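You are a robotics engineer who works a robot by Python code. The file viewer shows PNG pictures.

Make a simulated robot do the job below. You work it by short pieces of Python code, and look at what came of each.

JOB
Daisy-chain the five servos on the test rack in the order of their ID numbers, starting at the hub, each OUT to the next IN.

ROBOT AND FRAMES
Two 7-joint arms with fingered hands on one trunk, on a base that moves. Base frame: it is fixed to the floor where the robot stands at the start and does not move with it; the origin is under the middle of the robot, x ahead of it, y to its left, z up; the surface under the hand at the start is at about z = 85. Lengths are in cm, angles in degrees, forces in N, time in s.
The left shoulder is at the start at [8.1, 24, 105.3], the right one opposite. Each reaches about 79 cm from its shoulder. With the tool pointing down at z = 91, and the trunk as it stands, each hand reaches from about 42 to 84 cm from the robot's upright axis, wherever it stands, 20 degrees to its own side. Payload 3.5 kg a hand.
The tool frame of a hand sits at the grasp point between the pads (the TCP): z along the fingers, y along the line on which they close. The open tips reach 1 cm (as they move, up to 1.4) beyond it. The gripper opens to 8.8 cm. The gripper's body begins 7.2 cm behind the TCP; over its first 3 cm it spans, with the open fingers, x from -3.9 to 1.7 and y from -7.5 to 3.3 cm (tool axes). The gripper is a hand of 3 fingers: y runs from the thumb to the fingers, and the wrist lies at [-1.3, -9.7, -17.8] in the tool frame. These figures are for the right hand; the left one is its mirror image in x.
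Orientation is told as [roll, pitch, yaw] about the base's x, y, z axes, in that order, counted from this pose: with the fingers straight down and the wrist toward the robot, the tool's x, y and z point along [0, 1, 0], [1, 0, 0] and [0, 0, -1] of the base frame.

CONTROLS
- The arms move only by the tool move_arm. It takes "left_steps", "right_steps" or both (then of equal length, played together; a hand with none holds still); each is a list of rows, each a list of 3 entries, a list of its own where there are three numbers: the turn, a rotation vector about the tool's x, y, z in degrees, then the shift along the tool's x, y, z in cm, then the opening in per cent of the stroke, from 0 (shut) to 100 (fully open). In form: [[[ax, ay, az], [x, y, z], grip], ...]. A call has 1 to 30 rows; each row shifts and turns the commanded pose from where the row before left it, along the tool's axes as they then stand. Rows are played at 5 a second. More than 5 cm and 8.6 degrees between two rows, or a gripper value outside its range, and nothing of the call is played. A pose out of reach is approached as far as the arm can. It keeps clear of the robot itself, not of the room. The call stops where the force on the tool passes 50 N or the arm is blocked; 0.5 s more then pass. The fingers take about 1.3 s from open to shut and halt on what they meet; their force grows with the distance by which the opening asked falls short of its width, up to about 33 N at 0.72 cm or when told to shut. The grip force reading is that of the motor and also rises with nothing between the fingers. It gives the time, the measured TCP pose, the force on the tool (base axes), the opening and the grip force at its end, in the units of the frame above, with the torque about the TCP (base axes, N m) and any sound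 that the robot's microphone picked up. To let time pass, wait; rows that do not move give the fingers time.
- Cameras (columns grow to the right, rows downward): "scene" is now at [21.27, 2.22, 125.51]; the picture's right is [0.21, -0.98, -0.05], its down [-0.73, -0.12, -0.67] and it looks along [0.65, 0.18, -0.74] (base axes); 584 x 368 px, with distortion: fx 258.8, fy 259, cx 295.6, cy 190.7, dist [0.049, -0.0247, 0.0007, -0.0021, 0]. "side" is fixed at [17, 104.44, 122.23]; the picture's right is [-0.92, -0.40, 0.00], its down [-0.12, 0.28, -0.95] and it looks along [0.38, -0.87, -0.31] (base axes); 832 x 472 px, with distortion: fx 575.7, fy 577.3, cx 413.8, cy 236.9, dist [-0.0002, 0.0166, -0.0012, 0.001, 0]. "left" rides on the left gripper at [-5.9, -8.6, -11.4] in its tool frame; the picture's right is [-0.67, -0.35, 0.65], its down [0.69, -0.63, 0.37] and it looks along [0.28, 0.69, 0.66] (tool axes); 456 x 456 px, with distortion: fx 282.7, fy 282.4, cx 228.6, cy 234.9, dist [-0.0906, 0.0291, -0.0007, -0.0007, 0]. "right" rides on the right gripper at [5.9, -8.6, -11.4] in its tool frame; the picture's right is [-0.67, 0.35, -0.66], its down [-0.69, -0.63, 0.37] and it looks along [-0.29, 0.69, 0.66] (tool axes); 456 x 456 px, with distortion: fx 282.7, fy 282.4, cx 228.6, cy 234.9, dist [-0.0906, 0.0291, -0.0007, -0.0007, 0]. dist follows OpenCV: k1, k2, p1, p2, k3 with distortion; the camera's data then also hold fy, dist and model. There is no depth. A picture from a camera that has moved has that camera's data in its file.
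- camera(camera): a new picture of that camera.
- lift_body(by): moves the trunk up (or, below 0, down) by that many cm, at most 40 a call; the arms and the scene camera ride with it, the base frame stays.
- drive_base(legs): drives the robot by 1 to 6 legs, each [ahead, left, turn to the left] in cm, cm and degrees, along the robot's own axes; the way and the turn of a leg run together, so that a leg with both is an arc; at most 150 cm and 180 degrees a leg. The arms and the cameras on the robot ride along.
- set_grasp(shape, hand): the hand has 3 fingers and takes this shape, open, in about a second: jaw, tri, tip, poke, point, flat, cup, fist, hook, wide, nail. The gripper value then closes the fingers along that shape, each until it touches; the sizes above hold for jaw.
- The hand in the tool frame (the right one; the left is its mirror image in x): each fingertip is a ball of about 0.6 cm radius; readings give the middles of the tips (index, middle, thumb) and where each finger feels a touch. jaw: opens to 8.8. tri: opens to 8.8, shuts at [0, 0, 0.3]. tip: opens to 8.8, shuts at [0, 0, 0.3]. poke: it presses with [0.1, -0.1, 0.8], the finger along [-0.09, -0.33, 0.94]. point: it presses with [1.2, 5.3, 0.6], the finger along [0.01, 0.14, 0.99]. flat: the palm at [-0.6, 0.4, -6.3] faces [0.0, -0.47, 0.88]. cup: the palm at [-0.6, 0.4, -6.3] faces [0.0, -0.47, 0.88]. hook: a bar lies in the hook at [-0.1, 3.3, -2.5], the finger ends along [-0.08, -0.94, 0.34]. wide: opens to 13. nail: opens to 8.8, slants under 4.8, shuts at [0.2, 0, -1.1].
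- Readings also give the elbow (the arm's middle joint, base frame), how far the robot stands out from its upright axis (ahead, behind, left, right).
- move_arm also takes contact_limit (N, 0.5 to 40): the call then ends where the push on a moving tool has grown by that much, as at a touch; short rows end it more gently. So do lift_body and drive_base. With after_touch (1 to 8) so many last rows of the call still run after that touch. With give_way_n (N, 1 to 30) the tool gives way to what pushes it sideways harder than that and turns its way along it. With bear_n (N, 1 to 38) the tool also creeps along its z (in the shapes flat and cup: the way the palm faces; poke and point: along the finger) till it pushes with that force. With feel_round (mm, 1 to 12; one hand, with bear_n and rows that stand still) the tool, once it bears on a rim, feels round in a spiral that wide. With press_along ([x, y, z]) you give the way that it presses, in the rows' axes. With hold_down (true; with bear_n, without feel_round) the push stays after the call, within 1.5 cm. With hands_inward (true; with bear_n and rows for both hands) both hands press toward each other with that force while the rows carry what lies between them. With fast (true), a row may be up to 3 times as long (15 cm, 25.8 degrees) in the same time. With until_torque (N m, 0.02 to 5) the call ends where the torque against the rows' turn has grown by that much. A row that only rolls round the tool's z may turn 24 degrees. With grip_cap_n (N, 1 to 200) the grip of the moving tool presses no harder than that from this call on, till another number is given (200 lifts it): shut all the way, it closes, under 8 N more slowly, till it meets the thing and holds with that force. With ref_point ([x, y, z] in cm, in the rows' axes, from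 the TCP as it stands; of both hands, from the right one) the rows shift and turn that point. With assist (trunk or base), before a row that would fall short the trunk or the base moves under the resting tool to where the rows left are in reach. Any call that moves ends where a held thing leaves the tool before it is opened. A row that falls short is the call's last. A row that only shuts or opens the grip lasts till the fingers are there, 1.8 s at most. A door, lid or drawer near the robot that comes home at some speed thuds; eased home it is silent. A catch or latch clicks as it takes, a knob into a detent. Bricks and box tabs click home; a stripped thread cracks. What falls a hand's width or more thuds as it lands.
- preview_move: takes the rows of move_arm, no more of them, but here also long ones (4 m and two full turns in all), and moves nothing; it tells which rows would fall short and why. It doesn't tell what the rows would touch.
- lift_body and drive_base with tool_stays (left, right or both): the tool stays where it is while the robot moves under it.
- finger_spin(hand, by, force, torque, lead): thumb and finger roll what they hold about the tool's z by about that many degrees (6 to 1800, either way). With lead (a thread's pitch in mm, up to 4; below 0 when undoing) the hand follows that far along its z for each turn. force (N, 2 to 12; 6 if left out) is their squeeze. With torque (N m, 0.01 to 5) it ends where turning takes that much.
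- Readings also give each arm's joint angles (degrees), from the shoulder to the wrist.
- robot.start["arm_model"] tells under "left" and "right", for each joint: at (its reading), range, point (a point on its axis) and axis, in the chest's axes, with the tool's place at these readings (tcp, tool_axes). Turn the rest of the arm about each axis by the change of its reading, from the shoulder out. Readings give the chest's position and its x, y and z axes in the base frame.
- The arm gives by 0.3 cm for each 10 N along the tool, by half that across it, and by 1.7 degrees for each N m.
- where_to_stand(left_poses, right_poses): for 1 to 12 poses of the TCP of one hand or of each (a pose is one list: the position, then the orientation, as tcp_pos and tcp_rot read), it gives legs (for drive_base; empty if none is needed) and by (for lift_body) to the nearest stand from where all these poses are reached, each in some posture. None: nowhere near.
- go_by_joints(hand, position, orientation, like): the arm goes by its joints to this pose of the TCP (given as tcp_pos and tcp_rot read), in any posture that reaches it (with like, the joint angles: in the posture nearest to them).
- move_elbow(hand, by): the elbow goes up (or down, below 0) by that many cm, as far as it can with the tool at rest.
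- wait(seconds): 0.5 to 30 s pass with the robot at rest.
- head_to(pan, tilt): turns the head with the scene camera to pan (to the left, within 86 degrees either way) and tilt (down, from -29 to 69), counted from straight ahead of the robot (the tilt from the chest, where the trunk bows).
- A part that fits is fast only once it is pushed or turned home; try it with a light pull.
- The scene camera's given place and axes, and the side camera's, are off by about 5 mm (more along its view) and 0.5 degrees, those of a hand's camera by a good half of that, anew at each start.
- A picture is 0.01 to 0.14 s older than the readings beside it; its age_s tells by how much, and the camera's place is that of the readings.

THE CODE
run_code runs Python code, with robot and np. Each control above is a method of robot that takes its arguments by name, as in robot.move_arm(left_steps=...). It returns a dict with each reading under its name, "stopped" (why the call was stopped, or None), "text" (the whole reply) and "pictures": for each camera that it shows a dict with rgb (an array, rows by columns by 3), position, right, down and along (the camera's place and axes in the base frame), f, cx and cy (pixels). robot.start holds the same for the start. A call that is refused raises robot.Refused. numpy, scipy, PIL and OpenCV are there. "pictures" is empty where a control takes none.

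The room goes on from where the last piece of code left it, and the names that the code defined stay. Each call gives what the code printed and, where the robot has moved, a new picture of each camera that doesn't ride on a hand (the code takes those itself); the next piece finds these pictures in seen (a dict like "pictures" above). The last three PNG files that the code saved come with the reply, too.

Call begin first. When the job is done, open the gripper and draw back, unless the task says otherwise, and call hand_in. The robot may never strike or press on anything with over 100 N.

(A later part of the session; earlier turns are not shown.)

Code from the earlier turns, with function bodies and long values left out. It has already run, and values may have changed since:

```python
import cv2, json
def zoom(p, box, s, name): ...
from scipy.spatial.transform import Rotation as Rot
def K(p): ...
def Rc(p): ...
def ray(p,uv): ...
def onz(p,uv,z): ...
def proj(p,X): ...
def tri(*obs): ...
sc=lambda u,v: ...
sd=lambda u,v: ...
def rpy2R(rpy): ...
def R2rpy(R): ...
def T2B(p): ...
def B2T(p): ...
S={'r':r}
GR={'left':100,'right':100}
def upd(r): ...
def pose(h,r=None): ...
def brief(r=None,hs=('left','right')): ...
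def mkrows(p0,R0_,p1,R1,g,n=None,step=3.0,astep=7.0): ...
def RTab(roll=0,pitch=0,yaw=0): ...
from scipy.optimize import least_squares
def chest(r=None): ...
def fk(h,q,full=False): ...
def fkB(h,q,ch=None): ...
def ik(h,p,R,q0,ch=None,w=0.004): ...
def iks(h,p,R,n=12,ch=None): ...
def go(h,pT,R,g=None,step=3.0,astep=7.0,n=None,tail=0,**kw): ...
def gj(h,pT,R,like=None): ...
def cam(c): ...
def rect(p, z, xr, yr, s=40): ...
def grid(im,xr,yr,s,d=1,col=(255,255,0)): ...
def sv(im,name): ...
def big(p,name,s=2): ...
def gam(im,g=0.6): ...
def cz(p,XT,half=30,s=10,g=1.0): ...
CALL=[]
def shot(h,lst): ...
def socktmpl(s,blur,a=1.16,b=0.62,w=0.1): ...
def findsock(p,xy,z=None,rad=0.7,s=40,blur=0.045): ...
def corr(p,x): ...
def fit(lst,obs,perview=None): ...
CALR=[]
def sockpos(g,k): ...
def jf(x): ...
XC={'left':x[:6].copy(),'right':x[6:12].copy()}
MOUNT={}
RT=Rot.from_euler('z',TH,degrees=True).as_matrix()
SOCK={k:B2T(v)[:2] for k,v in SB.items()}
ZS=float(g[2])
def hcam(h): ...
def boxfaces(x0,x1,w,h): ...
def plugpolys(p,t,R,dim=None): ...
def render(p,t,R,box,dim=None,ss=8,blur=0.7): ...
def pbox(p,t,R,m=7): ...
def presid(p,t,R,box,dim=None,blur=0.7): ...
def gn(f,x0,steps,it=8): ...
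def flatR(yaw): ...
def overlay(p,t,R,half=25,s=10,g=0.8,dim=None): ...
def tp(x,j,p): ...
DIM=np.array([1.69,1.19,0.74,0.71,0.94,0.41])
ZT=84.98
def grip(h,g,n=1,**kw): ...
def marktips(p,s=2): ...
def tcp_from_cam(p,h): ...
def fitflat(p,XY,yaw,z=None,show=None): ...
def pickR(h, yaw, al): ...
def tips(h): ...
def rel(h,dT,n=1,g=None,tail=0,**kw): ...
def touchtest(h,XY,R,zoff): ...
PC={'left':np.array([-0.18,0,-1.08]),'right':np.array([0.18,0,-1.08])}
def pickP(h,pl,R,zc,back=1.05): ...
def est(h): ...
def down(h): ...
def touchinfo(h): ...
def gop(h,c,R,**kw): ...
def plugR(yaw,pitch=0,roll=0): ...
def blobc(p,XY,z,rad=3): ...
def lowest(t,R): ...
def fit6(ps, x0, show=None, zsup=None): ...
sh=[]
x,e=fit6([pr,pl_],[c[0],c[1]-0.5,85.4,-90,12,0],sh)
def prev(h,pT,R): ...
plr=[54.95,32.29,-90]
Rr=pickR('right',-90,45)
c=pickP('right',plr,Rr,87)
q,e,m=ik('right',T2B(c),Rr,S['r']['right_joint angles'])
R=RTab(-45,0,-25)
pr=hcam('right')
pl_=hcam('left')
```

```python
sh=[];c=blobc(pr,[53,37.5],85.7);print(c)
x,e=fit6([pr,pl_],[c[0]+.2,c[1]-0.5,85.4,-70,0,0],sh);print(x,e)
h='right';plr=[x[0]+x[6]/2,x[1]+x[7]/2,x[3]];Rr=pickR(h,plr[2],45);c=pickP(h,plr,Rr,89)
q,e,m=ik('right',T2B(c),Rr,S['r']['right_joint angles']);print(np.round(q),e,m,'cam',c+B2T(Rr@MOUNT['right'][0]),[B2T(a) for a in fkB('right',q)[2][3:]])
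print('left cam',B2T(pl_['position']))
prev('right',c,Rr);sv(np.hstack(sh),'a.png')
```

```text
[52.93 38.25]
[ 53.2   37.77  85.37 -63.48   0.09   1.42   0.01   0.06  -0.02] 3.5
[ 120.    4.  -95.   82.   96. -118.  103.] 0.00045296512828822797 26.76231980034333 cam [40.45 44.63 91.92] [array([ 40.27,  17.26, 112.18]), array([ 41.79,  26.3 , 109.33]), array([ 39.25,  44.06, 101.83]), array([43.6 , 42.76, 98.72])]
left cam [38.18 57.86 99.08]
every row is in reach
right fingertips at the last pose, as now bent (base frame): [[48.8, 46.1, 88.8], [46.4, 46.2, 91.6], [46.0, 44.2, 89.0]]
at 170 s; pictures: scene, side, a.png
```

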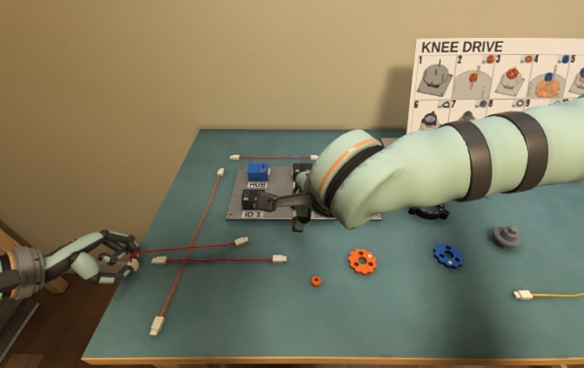

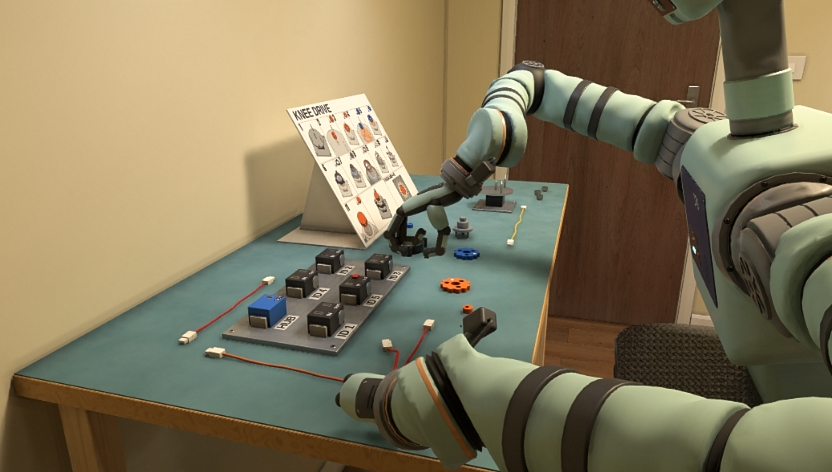

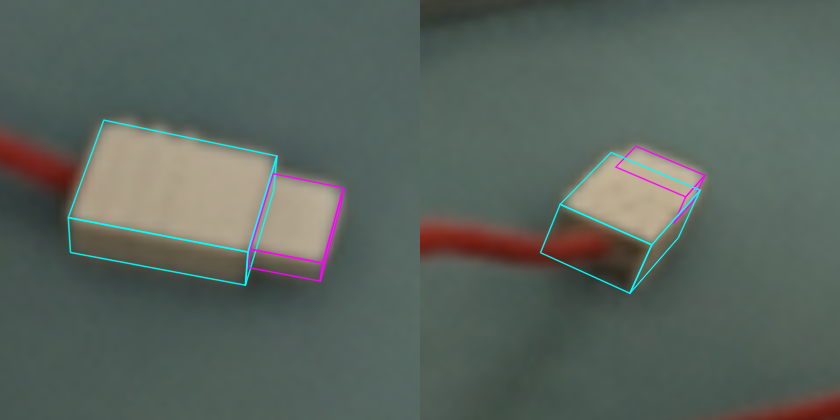

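```python
h='right'
c=pickP(h,plr,Rr,94)+[1,-2,0];go(h,c,Rr,g=25,astep=6);brief()
tg=pickP(h,plr,Rr,86.6);go(h,tg,Rr,step=1.5);e,_,p=est(h);print(tg-e);brief()
pl_=hcam('left');sv(np.hstack([pl_['rgb'],gam(p['rgb'],0.7)]).repeat(2,0).repeat(2,1),'a.png')
```

```text
left T [46.8  54.32 87.26] rpyT [-45.3  -0.2  -0.1] F [ 0.36 -0.35  0.1 ] op 0.59 gf 9.7 q [-10  94   7 127 108 -22  42] elb [ 13.03  81.21 107.18]
right T [54.24 35.95 93.54] rpyT [-45.2   0.2  26.5] F [-0.04 -1.1  -0.4 ] op 2.12 gf 0.0 q [ 129   11  -97   88  101 -113  100] elb [ 39.88  15.31 118.22]
  > left_touch: [[-0.25, 0.37, -1.06], -, [-0.19, -0.81, -1.04]]
  > right joints allow a turn about the tool's z of: [0.0, -100.0]
[-0.05 -0.11  0.28]
left T [46.84 54.32 87.27] rpyT [-45.3  -0.2  -0.1] F [-0.4  -0.76 -0.2 ] op 0.65 gf 10.1 q [-13  94  12 127 108 -23  43] elb [ 12.8   81.29 107.02]
right T [53.25 37.94 85.79] rpyT [-45.2   0.1  26.5] F [-0.21  0.73  0.4 ] op 2.12 gf 0.1 q [ 122    3  -99   82   96 -114  105] elb [ 40.42  17.98 112.02]
  > left_touch: [[-0.23, 0.41, -1.0], -, [-0.24, -0.85, -1.07]]
  > right joints allow a turn about the tool's z of: [0.0, -100.0]
at 174 s; pictures: scene, side, a.png
```

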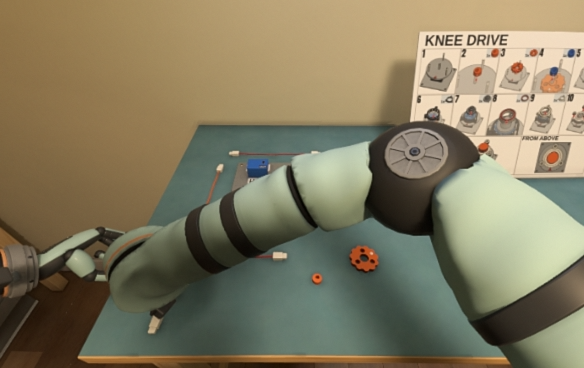

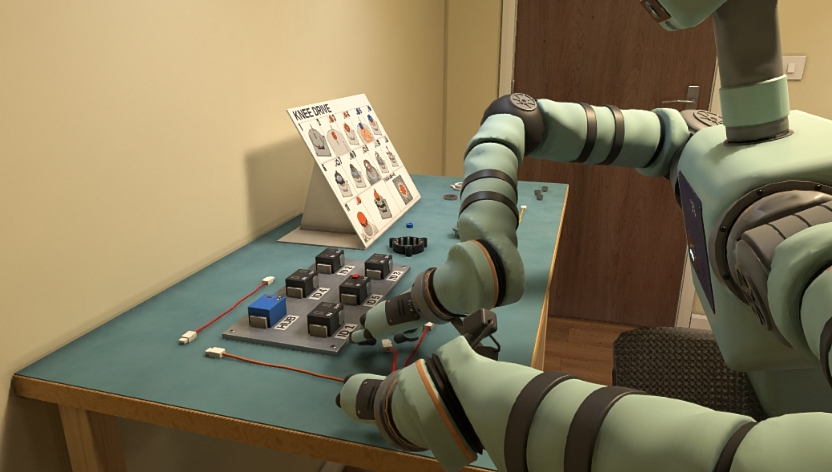

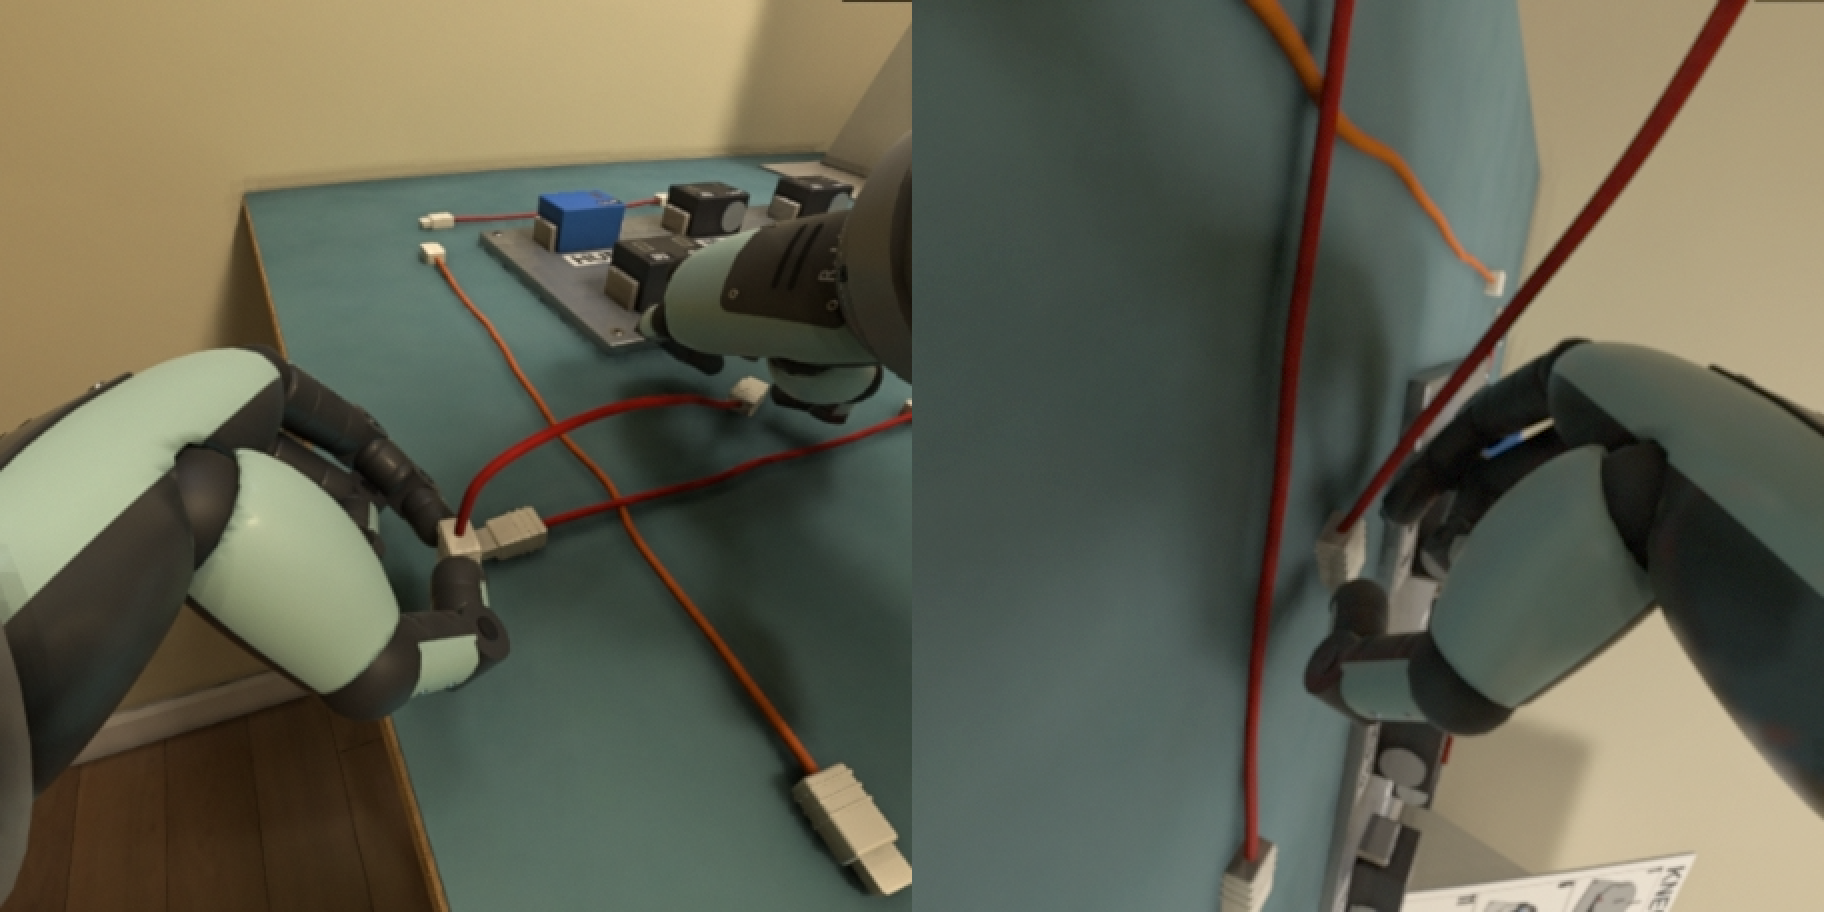

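```python
def pinch(h,pl,Rp,back=1.05,zc=85.6):
    tg=pickP(h,pl,Rp,zc+1.0,back);e,_,p=est(h);d=tg-e;print('corr',d)
    rel(h,d+[0,0,-0.4],n=2)
    r=rel(h,[0,0,-1.0],n=11,contact_limit=2);e,_,p0=est(h);print('touched',r['stopped'] is not None,'off',e-pickP(h,pl,Rp,zc,back),tips(h)[[0,2],2]);touchinfo(h)
    g=GR[h];r=upd(robot.move_arm(**{h+'_steps':[[[0,0,0],[0,0,0],g]]*3+[[[0,0,0],[0,0,0],0]]*4},bear_n=3,press_along=down(h),grip_cap_n=6));GR[h]=0;touchinfo(h)
    p1=hcam(h)
    r=rel(h,[0,0,1.0],n=3,tail=1);touchinfo(h)
    if r['stopped']: print(r['stopped'])
    for cap in (12,20): r=grip(h,0,4,grip_cap_n=cap)
    touchinfo(h);p2=hcam(h)
    return np.hstack([cz(q,B2T(q['tcp'][0]+q['tcp'][1]@PC[h]),45,5,0.5) for q in (p0,p1,p2)])
im=pinch('right',plr,Rr);sv(im,'a.png');big(hcam('left'),'b.png')
```

```text
corr [-0.05 -0.11  0.28]
touched True off [ 0.01 -0.11  0.07] [85.67 85.81]
['right_touch: [-, -, [0.62, -1.42, -0.59]]'] [[0.18, 1.72, -0.98], [-0.69, -0.24, -4.02], [0.18, -1.79, -1.18]] 2.23 0.1 [-0.06 -0.5  -0.2 ]
['right_touch: [[0.34, 0.47, -0.72], -, [0.34, -0.81, -1.1]]'] [[0.29, 0.95, -1.12], [-0.75, -0.35, -4.06], [0.22, -1.2, -1.23]] 0.94 5.9 [-0.24 -0.27  3.8 ]
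['right_touch: [[0.23, 0.41, -1.06], -, [0.24, -0.78, -1.18]]'] [[0.33, 0.74, -0.97], [-0.8, -0.39, -4.61], [0.21, -1.29, -1.26]] 0.72 3.3 [0.43 0.25 0.6 ]
['right_touch: [[0.17, 0.34, -0.68], -, [0.12, -0.78, -0.95]]'] [[0.33, 0.74, -0.97], [-0.65, -0.15, -4.88], [0.2, -1.21, -1.19]] 0.6 9.0 [-0.16  0.32  0.4 ]
at 182 s; pictures: scene, side, a.png, b.png
```

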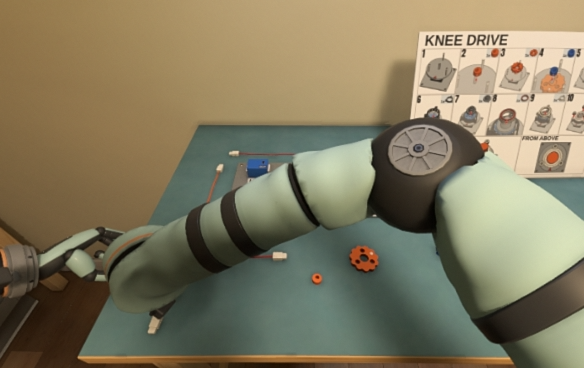

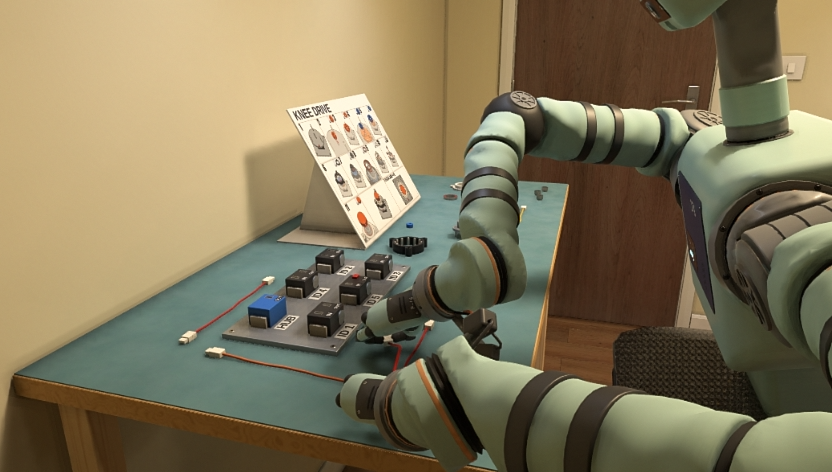

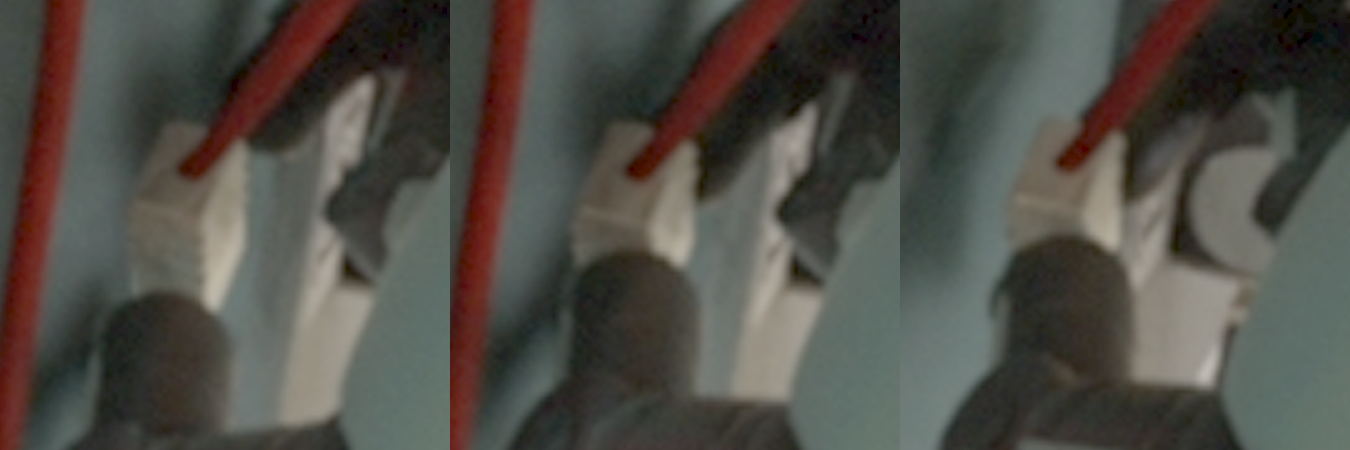

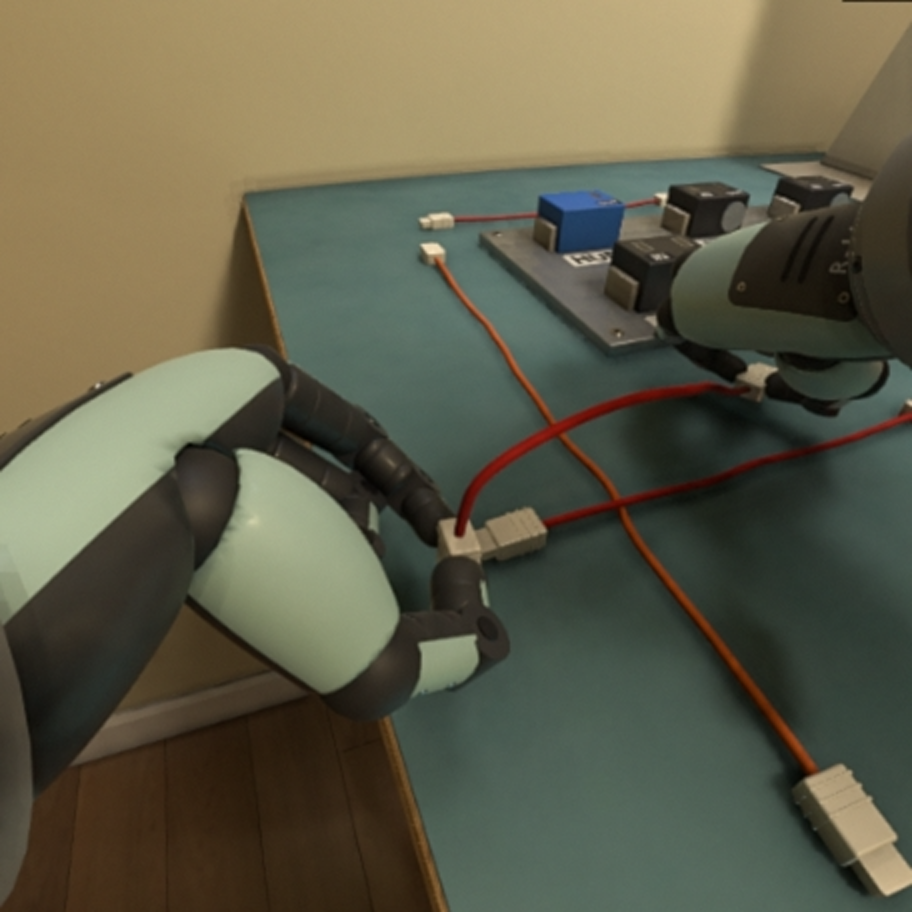

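```python
def go2(cl,Rl,cr,Rr,step=2.0,astep=6.0,**kw):
    pl0,Rl0=pose('left');pr0,Rr0=pose('right')
    pl1=T2B(cl)-Rl@PC['left'];pr1=T2B(cr)-Rr@PC['right']
    n=max(len(mkrows(pl0,Rl0,pl1,Rl,0,step=step,astep=astep)),len(mkrows(pr0,Rr0,pr1,Rr,0,step=step,astep=astep)))
    a=mkrows(pl0,Rl0,pl1,Rl,GR['left'],n=n);b=mkrows(pr0,Rr0,pr1,Rr,GR['right'],n=n)
    for i in range(0,n,30):
        r=upd(robot.move_arm(left_steps=a[i:i+30],right_steps=b[i:i+30],**kw))
        if r['stopped']: print('STOPPED',r['stopped']);break
    return r
def both(name='a.png',g=0.8):
    upd(robot.wait(seconds=0.5));a=hcam('left');b=hcam('right');sv(cv2.resize(gam(np.hstack([a['rgb'],b['rgb']]),g),None,fx=2,fy=2,interpolation=cv2.INTER_CUBIC),name);return a,b
go2([48,54,89],RTab(-45),[52,40,89],RTab(0,0,10))
go2([52,48,93],RTab(-45),[53,37,93],RTab(45))
go2([56,41,94],RTab(-45),[56,33,94],RTab(45));brief()
pl_,pr=both()
```

```text
left T [56.12 40.39 92.92] rpyT [-45.    0.   -0.1] F [ 0.12 -0.62  0.  ] op 0.65 gf 10.0 q [ 54  72 -32 123  81 -55  93] elb [28.73 76.21 99.61]
right T [55.82 33.7  92.98] rpyT [44.9 -0.2  0. ] F [-0.26  0.34  0.  ] op 0.61 gf 8.7 q [ 92  48 -71 116  58 -62 136] elb [ 41.45  -8.29 105.16]
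  > left_touch: [[-0.34, 0.37, -1.04], -, [-0.22, -0.82, -1.14]]
  > right_touch: [[0.38, 0.4, -0.96], -, [0.27, -0.81, -1.09]]
  > left joints allow a turn about the tool's z of: [120.0, -110.0]
  > right joints allow a turn about the tool's z of: [50.0, -360.0]
at 189 s; pictures: scene, side, a.png
```

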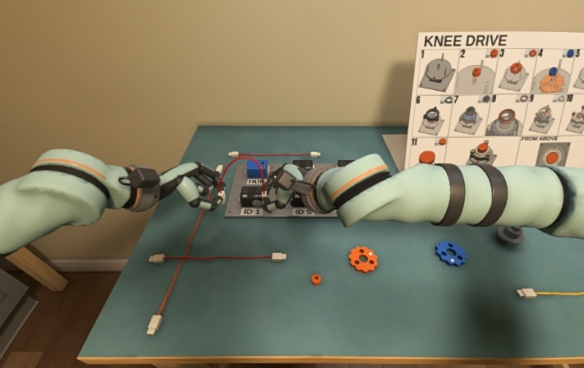

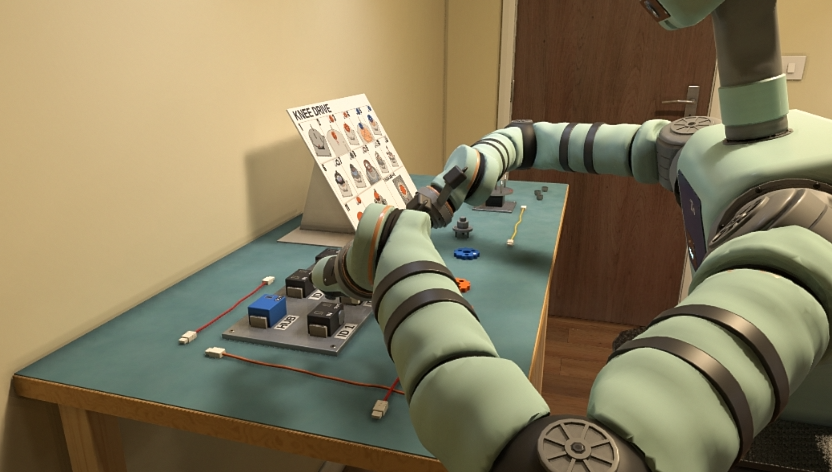

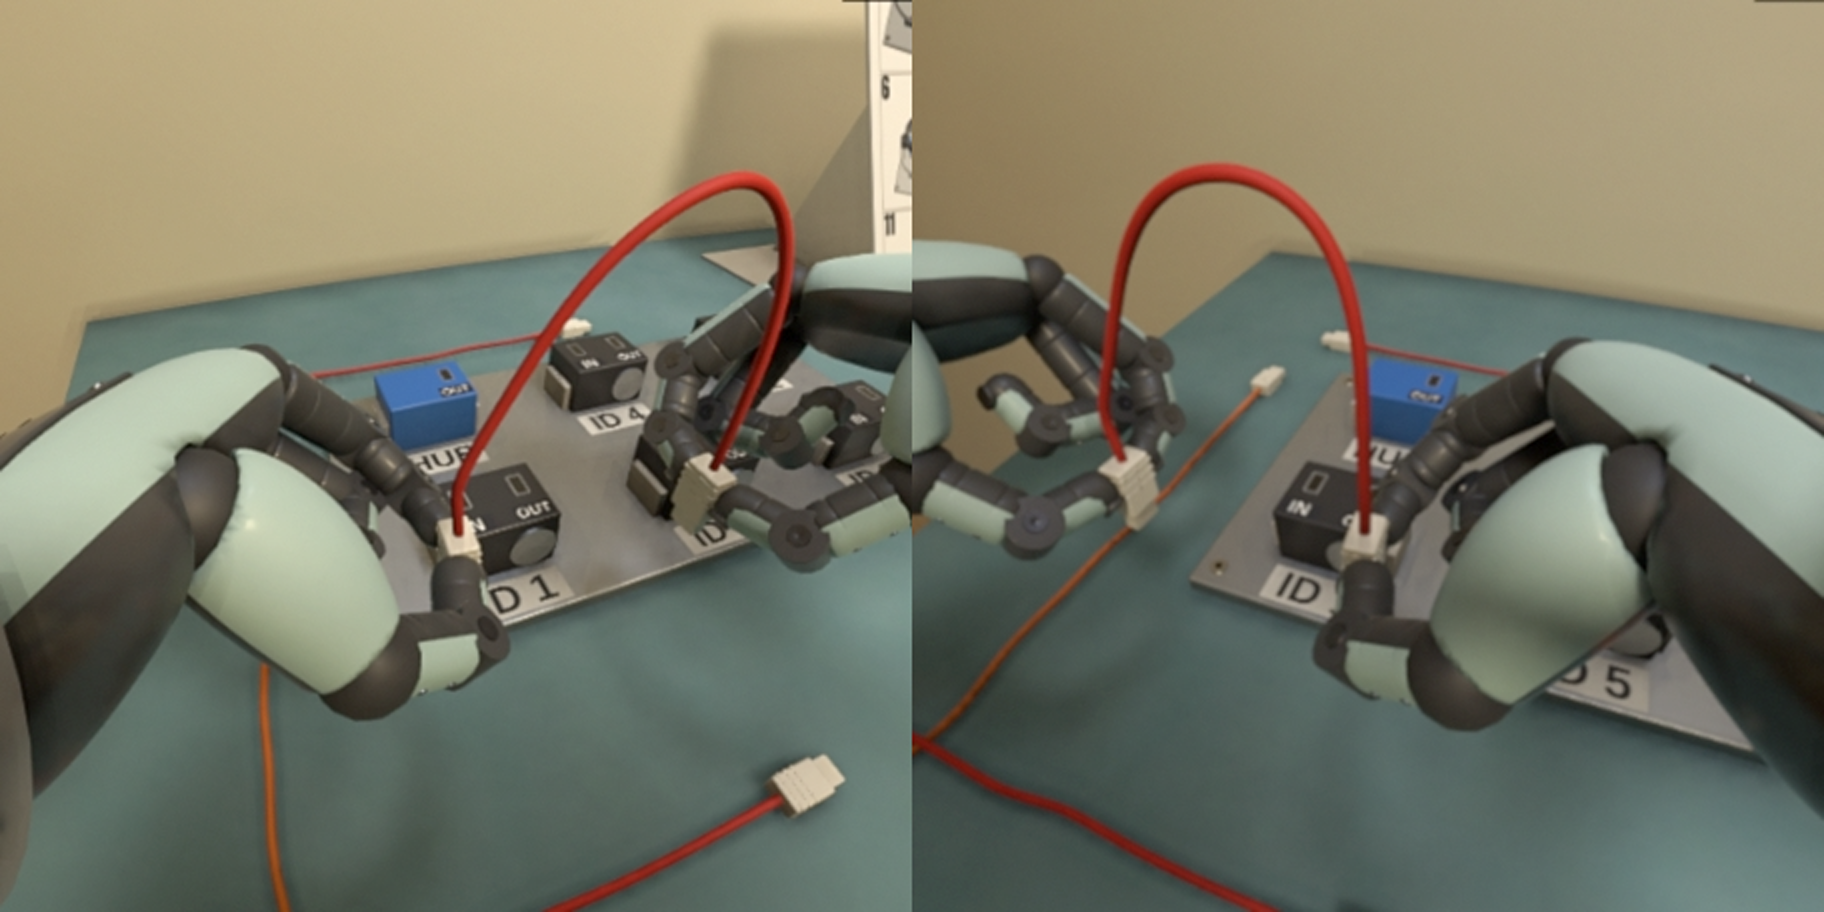

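```python
def patch(p,c,hs,s=30): 
    return cv2.cvtColor(rect(p,c[2],(c[0]-hs[0],c[0]+hs[0]-1e-6),(c[1]-hs[1],c[1]+hs[1]-1e-6),s),cv2.COLOR_RGB2GRAY).astype(np.float32)
def inview(p,c,hs,m=3):
    Pt=np.array([T2B([c[0]+a*hs[0],c[1]+b*hs[1],c[2]]) for a in(-1,1) for b in(-1,1)])
    d=(Pt-p['position']);
    if ((d@p['along'])/np.linalg.norm(d,axis=1)).min()<0.6: return False
    uv=proj(p,Pt);H,W=p['rgb'].shape[:2];return uv.min()>m and uv[:,0].max()<W-m and uv[:,1].max()<H-m
def ncc(a,b): a=a-a.mean();b=b-b.mean();return float((a*b).sum()/np.sqrt((a*a).sum()*(b*b).sum()+1e-9))
VL=[p['fix'] for p in CALL]
for z in (85.5,85.6,85.65,85.7,85.75,85.8,85.9):
    c=[59.3,36.9,z];ps=[patch(VL[i],c,(.9,2.1)) for i in (0,1,2,9,11)];print(z,np.mean([ncc(a,b) for a in ps for b in ps]).round(3),end='; ')
xr=(57,76);yr=(9,43)
sv(np.vstack([grid(rect(VL[8],85.7,xr,yr,35),xr,yr,35),grid(gam(rect(VL[8],ZS,xr,yr,35)),xr,yr,35)]),'a.png')
```

```text
85.5 0.64; 85.6 0.785; 85.65 0.853; 85.7 0.908; 85.75 0.943; 85.8 0.953; 85.9 0.897;
at 189 s; pictures: a.png
```

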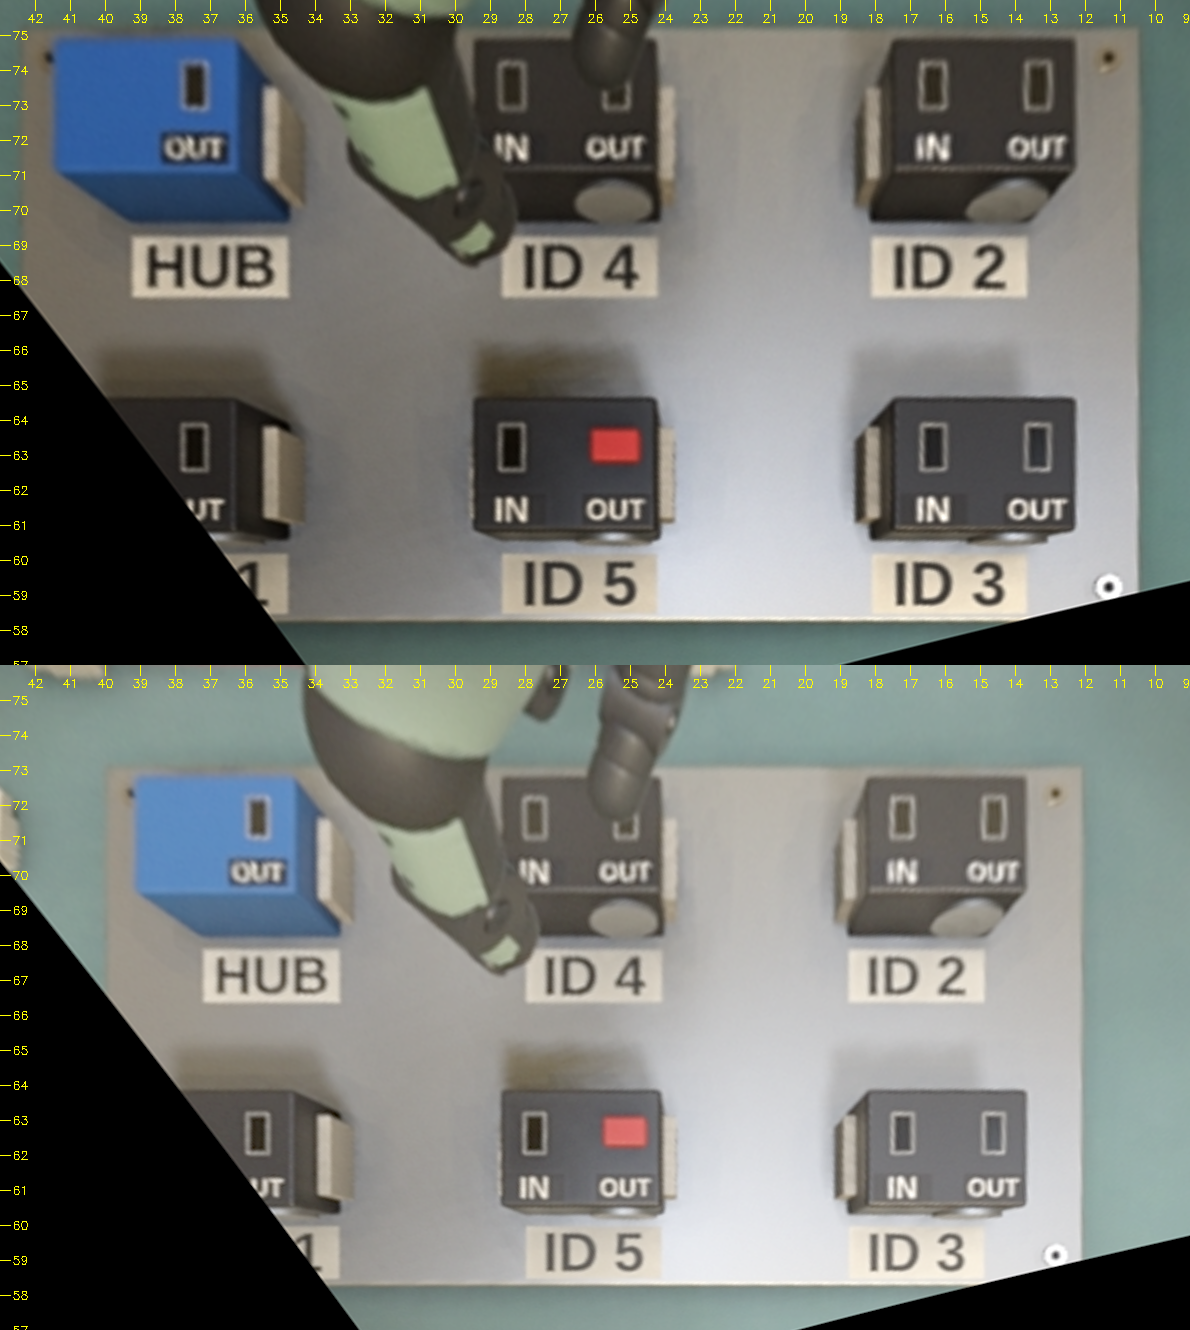

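```python
ZP=85.79
LMdef=[]
for X in (59.3,68.33):
    for Y in (36.95,26.45,15.95):
        LMdef+= [([X,Y+0.95,ZP],(.75,1.05)),([X,Y-0.95,ZP],(.75,1.05))]
for X in (61.07,70.08):
    for Y in (36.95,26.45,15.95):
        if not(X>65 and Y>30): LMdef.append(([X,Y+1.3,ZS],(.42,.65)))
        LMdef.append(([X,Y-1.3,ZS],(.42,.85)))
VA=VL+[p['fix'] for p in CALR]
LM=[]
for c,hs in LMdef:
    ps=[(np.linalg.norm(T2B(c)-p['position'])**2/abs(p['position'][2]-c[2]),patch(p,c,hs),i) for i,p in enumerate(VA) if inview(p,c,hs)]
    C=np.array([[ncc(a[1],b[1]) for b in ps] for a in ps]);k=(C>0.85).sum(1).argmax()
    good=sorted([ps[j] for j in range(len(ps)) if C[k,j]>0.85],key=lambda a:a[0]*(1 if a[2]<12 else 1.3))[:4]
    T=np.mean([(a[1]-a[1].mean())/a[1].std() for a in good],0);LM.append((np.array(c),hs,T.astype(np.float32)));print(len(good),end=' ')
def findlm(p,lm,rad=0.4,s=30):
    c,hs,T=lm
    if not inview(p,c,hs): return None
    im=patch(p,c,(hs[0]+rad,hs[1]+rad));cc=cv2.matchTemplate(im,T,cv2.TM_CCOEFF_NORMED);i,j=np.unravel_index(cc.argmax(),cc.shape)
    if not(0<i<cc.shape[0]-1 and 0<j<cc.shape[1]-1): return None
    di=.5*(cc[i-1,j]-cc[i+1,j])/(cc[i-1,j]-2*cc[i,j]+cc[i+1,j]);dj=.5*(cc[i,j-1]-cc[i,j+1])/(cc[i,j-1]-2*cc[i,j]+cc[i,j+1])
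    X=c[0]+rad-(i+di)/s;Y=c[1]+rad-(j+dj)/s;return np.array([X,Y]),float(cc[i,j]),proj(p,T2B([X,Y,c[2]]))[0]
FILLED=set()
def loc(p,verbose=False):
    Xs=[];U=[]
    for lm in LM:
        f=findlm(p,lm)
        if f and f[1]>0.88: Xs.append(T2B(lm[0]));U.append(f[2])
    for k,xy in SOCK.items():
        if k in FILLED or not inview(p,[xy[0],xy[1],ZS],(.7,.4)): continue
        f=findsock(p,xy,rad=0.4,blur=0.055)
        if f and f[1]>0.88: Xs.append(T2B([xy[0],xy[1],ZS]));U.append(f[2])
    if len(Xs)<2:
        q=dict(p);q['nlm']=len(Xs)
        if verbose: print('loc: too few',len(Xs))
        return q
    Xs=np.array(Xs);U=np.array(U)
    s=least_squares(lambda x:np.r_[((proj(corr(p,x),Xs)-U)/0.12).ravel(),x[:3]/0.07,x[3:]/0.07],np.zeros(6),loss='soft_l1',f_scale=1.5)
    q=corr(p,s.x);q['nlm']=len(Xs)
    if verbose: print('loc',len(Xs),s.x,'rms px %.2f'%(s.fun[:-6].std()*.12))
    return q
print()
for i in (1,5,8): q=loc(corr(CALL[i],XC['left']),True);print(q['position']-CALL[i]['fix']['position'])
for i in (2,5): q=loc(corr(CALR[i],XC['right']),True);print(q['position']-CALR[i]['fix']['position'])
a=loc(pl_,True);b=loc(pr,True)
```

```text
4 4 4 4 4 4 4 4 4 4 4 4 4 4 4 4 4 4 4 4 4 4 4 
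loc 15 [-0.02 -0.09  0.06 -0.05 -0.01 -0.02] rms px 0.05
[ 0. -0. -0.]
loc 21 [ 0.01  0.12 -0.03 -0.01 -0.01 -0.04] rms px 0.07
[ 0.    0.01 -0.  ]
loc 27 [ 0.04 -0.    0.09  0.02 -0.    0.07] rms px 0.08
[ 0.01 -0.   -0.  ]
loc 14 [ 0.    0.01 -0.05 -0.06 -0.04 -0.05] rms px 0.05
[-0.    0.02  0.  ]
loc 19 [-0.07  0.04  0.01 -0.08  0.05  0.02] rms px 0.12
[0.01 0.02 0.01]
loc 4 [ 0.02 -0.02 -0.02 -0.02  0.02  0.02] rms px 0.05
loc 3 [-0.03  0.04 -0.02 -0.02 -0.01  0.  ] rms px 0.03
at 189 s; pictures: none, as the robot has not moved
```

```python
from scipy.ndimage import map_coordinates
OTHER={'left':'right','right':'left'}
def pair(verbose=False):
    upd(robot.wait(seconds=0.5));d={h:loc(hcam(h),verbose) for h in('left','right')}
    for h in('left','right'):
        d[h]['tool']=tcp_from_cam(d[h],h);d[h]['tips']=np.array(S['r'][h+'_fingertips'])
    return d
def occl(tool,tp):
    t,R=tool;out=[]
    for a in np.linspace(0,1.3,7):
        out.append((t+R@(tp[2]+a*np.array([0,-1.9,-0.5])),0.70));out.append((t+R@(tp[0]+a*np.array([0,1.2,-0.7])),0.56))
    return out
def rayhitbox(o,X,lo,hi):
    d=X-o;d=np.where(np.abs(d)<1e-9,1e-9,d);t1=(lo-o)/d;t2=(hi-o)/d
    tn=np.minimum(t1,t2).max(-1);tf=np.maximum(t1,t2).min(-1);return (tn<tf)&(tn<1-0.004)
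def edgepts(p,t,R,occ):
    cl=R.T@(p['position']-t);E={}
    for bi,F in enumerate((boxfaces(-DIM[0],0,DIM[1],DIM[2]),boxfaces(0,DIM[3],DIM[4],DIM[5]))):
        for fi,(c,n) in enumerate(F):
            v=(cl-c[0])@n/np.linalg.norm(cl)
            for j in range(4):
                a,b=c[j],c[(j+1)%4];key=(bi,)+tuple(sorted([tuple(a.round(3)),tuple(b.round(3))]));E.setdefault(key,[]).append(v)
    pts=[];dirs=[];sil=[]
    for (bi,a,b),v in E.items():
        a=np.array(a);b=np.array(b)
        if max(v)<=0.02: continue
        if bi==1 and a[0]==0 and b[0]==0: continue
        if min(v)>0 and min(v)<0.15: continue
        L=np.linalg.norm(b-a)
        for s in np.arange(0.12,L-0.11,0.07): pts.append(a+(b-a)*s/L);dirs.append((b-a)/L);sil.append(min(v)<=0)
    pts=np.array(pts);dirs=np.array(dirs);sil=np.array(sil)
    ok=~rayhitbox(cl,pts,np.array([-DIM[0],-DIM[1]/2,-DIM[2]/2]),np.array([0,DIM[1]/2,DIM[2]/2]))&~rayhitbox(cl,pts,np.array([0,-DIM[4]/2,-DIM[5]/2]),np.array([DIM[3],DIM[4]/2,DIM[5]/2]))
    W=pts@R.T+t;o=p['position'];d=W-o;L=np.linalg.norm(d,axis=1);d=d/L[:,None]
    for c,r in occ:
        s=d@(c-o);ok&=~((np.linalg.norm(o+d*s[:,None]-c,axis=1)<r+0.06)&(s<L+0.15))
    return pts[ok],dirs[ok],sil[ok]
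def edgemeas(p,t,R,occ,rng_):
    pts,dirs,sil=edgepts(p,t,R,occ);uv=proj(p,pts@R.T+t);tg=proj(p,(pts+dirs*0.05)@R.T+t)-uv;ln=np.linalg.norm(tg,axis=1);tg/=ln[:,None];nn=np.c_[-tg[:,1],tg[:,0]]
    cen=proj(p,t-R[:,0]*0.5)[0]
    ss=np.arange(-rng_-1,rng_+1.01,0.25);im=p['rgb'].astype(float)
    if 'spl' not in p:
        from scipy.ndimage import spline_filter
        p['spl']=[spline_filter(im[...,c]) for c in range(3)]
    prof=np.zeros((len(uv),len(ss),3))
    for a in(-0.7,0,0.7):
        Q=uv[:,None]+nn[:,None]*ss[None,:,None]+tg[:,None]*a
        for c in range(3): prof[...,c]+=map_coordinates(p['spl'][c],[Q[...,1],Q[...,0]],order=3,prefilter=False,mode='nearest')/3
    gr=np.linalg.norm(prof[:,4:]-prof[:,:-4],axis=2);s2=ss[2:-2];red=((prof[...,0]>1.5*prof[...,1]+10)|((prof[...,0]>2.3*prof[...,2]+15)))[:,np.abs(ss)<2.1].any(1)
    out=[]
    for i in range(len(uv)):
        if red[i] or ln[i]<0.25: continue
        g_=gr[i];pk=[j for j in range(1,len(g_)-1) if g_[j]>g_[j-1] and g_[j]>=g_[j+1] and g_[j]>9]
        if not pk: continue
        j=max(pk,key=lambda j:np.sqrt(g_[j])*np.exp(-0.5*(s2[j]/(0.7*rng_))**2))
        dj=.5*(g_[j-1]-g_[j+1])/(g_[j-1]-2*g_[j]+g_[j+1]);out.append((pts[i],uv[i]+nn[i]*(s2[j]+dj*.25),nn[i],min(1,g_[j]/35)))
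    return [np.array(a) for a in zip(*out)]
def nominal(h):
    # plug frame in tool frame for a 45 degree pick
    sg=1 if h=='left' else -1;Rt=RTab(45*sg);Rp_=plugR(90*sg);Rl=Rt.T@Rp_
    return PC[h]+np.array([0,-0.2,0])+Rl@np.array([1.05,0,-0.3]),Rl
def fithand(h,pairs,init=None,show=None,ranges=(3.5,3,2.5,2,1.5,1.5),own_only=False):
    t0,R0_=init or nominal(h);n=len(pairs);x=np.zeros(6+3*n)
    tp=np.mean([d[h]['tips'] for d in pairs],0)
    views=[(pairs[-1][h],pairs[-1][h]['tool'],-1)]+([] if own_only else [(d[OTHER[h]],d[h]['tool'],i) for i,d in enumerate(pairs)])
    def inh(x):
        R=R0_@Rot.from_rotvec(np.radians(x[3:6])).as_matrix();c=t0-R0_[:,0]*1.0+x[:3];return c+R[:,0]*1.0,R
    def wp(x,tool,i):
        t,R=inh(x);return tool[0]+tool[1]@t+(x[6+3*i:9+3*i] if i>=0 else 0),tool[1]@R
    sg=[0.03 if min(d['left']['nlm'],d['right']['nlm'])>=4 else 0.08 for d in pairs]
    for rg_ in ranges:
        M=[edgemeas(p,*wp(x,tool,i),occl(tool,tp),rg_) for p,tool,i in views]
        def f(x):
            o=[]
            for (p,tool,i),m in zip(views,M):
                if not m: continue
                t,R=wp(x,tool,i);o.append(((proj(p,m[0]@R.T+t)-m[1])*m[2]).sum(1)*m[3]/0.35)
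            return np.concatenate(o+[x[6:]/np.repeat(sg,3)*2,x[:3]/0.3,x[3:6]/10])
        s=least_squares(f,x,loss='soft_l1',f_scale=1.0,x_scale=np.r_[[.03]*3,[1]*3,[.03]*(3*n)]);x=s.x
    t,R=inh(x);tn,Rn=nominal(h)
    print(h,'in hand: tip',t+R[:,0]*DIM[3],'rot vs nominal (about n,w,u)',np.degrees(Rot.from_matrix(Rn.T@R).as_rotvec()),'pinch in plug',R.T@((tp[0]+tp[2])/2-t),'res %.2f'%(np.median(np.abs(s.fun))*.35),'shifts',x[6:])
    if show is not None:
        for (p,tool,i),m in zip(views,M):
            tt,RR=wp(x,tool,i);half,sc_=26,8;c=proj(p,tt-RR[:,0]*0.5)[0];im=overlay(p,tt,RR,half,sc_)
            if m:
                for u in m[1]: cv2.circle(im,tuple(int(a) for a in np.round((u-c)*sc_+half*sc_)),1,(255,0,0),-1)
            show.append(im)
    return t,R
prs_=[pair(True)]
go2([64,40,93],RTab(-45),[66,33,92.5],RTab(45));prs_.append(pair(True))
go2([66,41,92.5],RTab(-45),[63,33,93],RTab(45));prs_.append(pair(True))
HOLD={};rows=[]
for h in('left','right'):
    sh=[];HOLD[h]=fithand(h,prs_,show=sh);rows.append(np.hstack(sh))
sv(np.vstack(rows),'a.png')
```

```text
loc 5 [ 0.02 -0.03 -0.02 -0.03  0.03  0.03] rms px 0.05
loc 4 [-0.02  0.04 -0.03 -0.01 -0.01  0.02] rms px 0.06
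loc 13 [-0.   -0.01  0.06 -0.06 -0.08  0.01] rms px 0.06
loc 7 [-0.02 -0.   -0.05 -0.05  0.06  0.05] rms px 0.06
loc 10 [-0.13  0.07  0.04 -0.02 -0.03  0.05] rms px 0.06
loc 10 [ 0.01  0.01  0.08 -0.07  0.02  0.01] rms px 0.06
left in hand: tip [ 0.93 -0.05  0.34] rot vs nominal (about n,w,u) [ 8.15 -3.18 -1.48] pinch in plug [-1.16  0.13  0.22] res 0.30 shifts [ 0.06 -0.01  0.    0.05 -0.    0.04  0.01 -0.05  0.01]
right in hand: tip [-0.7  -0.07  0.32] rot vs nominal (about n,w,u) [-2.04 -0.34  0.14] pinch in plug [-0.94 -0.19  0.31] res 0.21 shifts [ 0.01  0.    0.02  0.05  0.02  0.   -0.01  0.   -0.01]
at 193 s; pictures: scene, side, a.png
```

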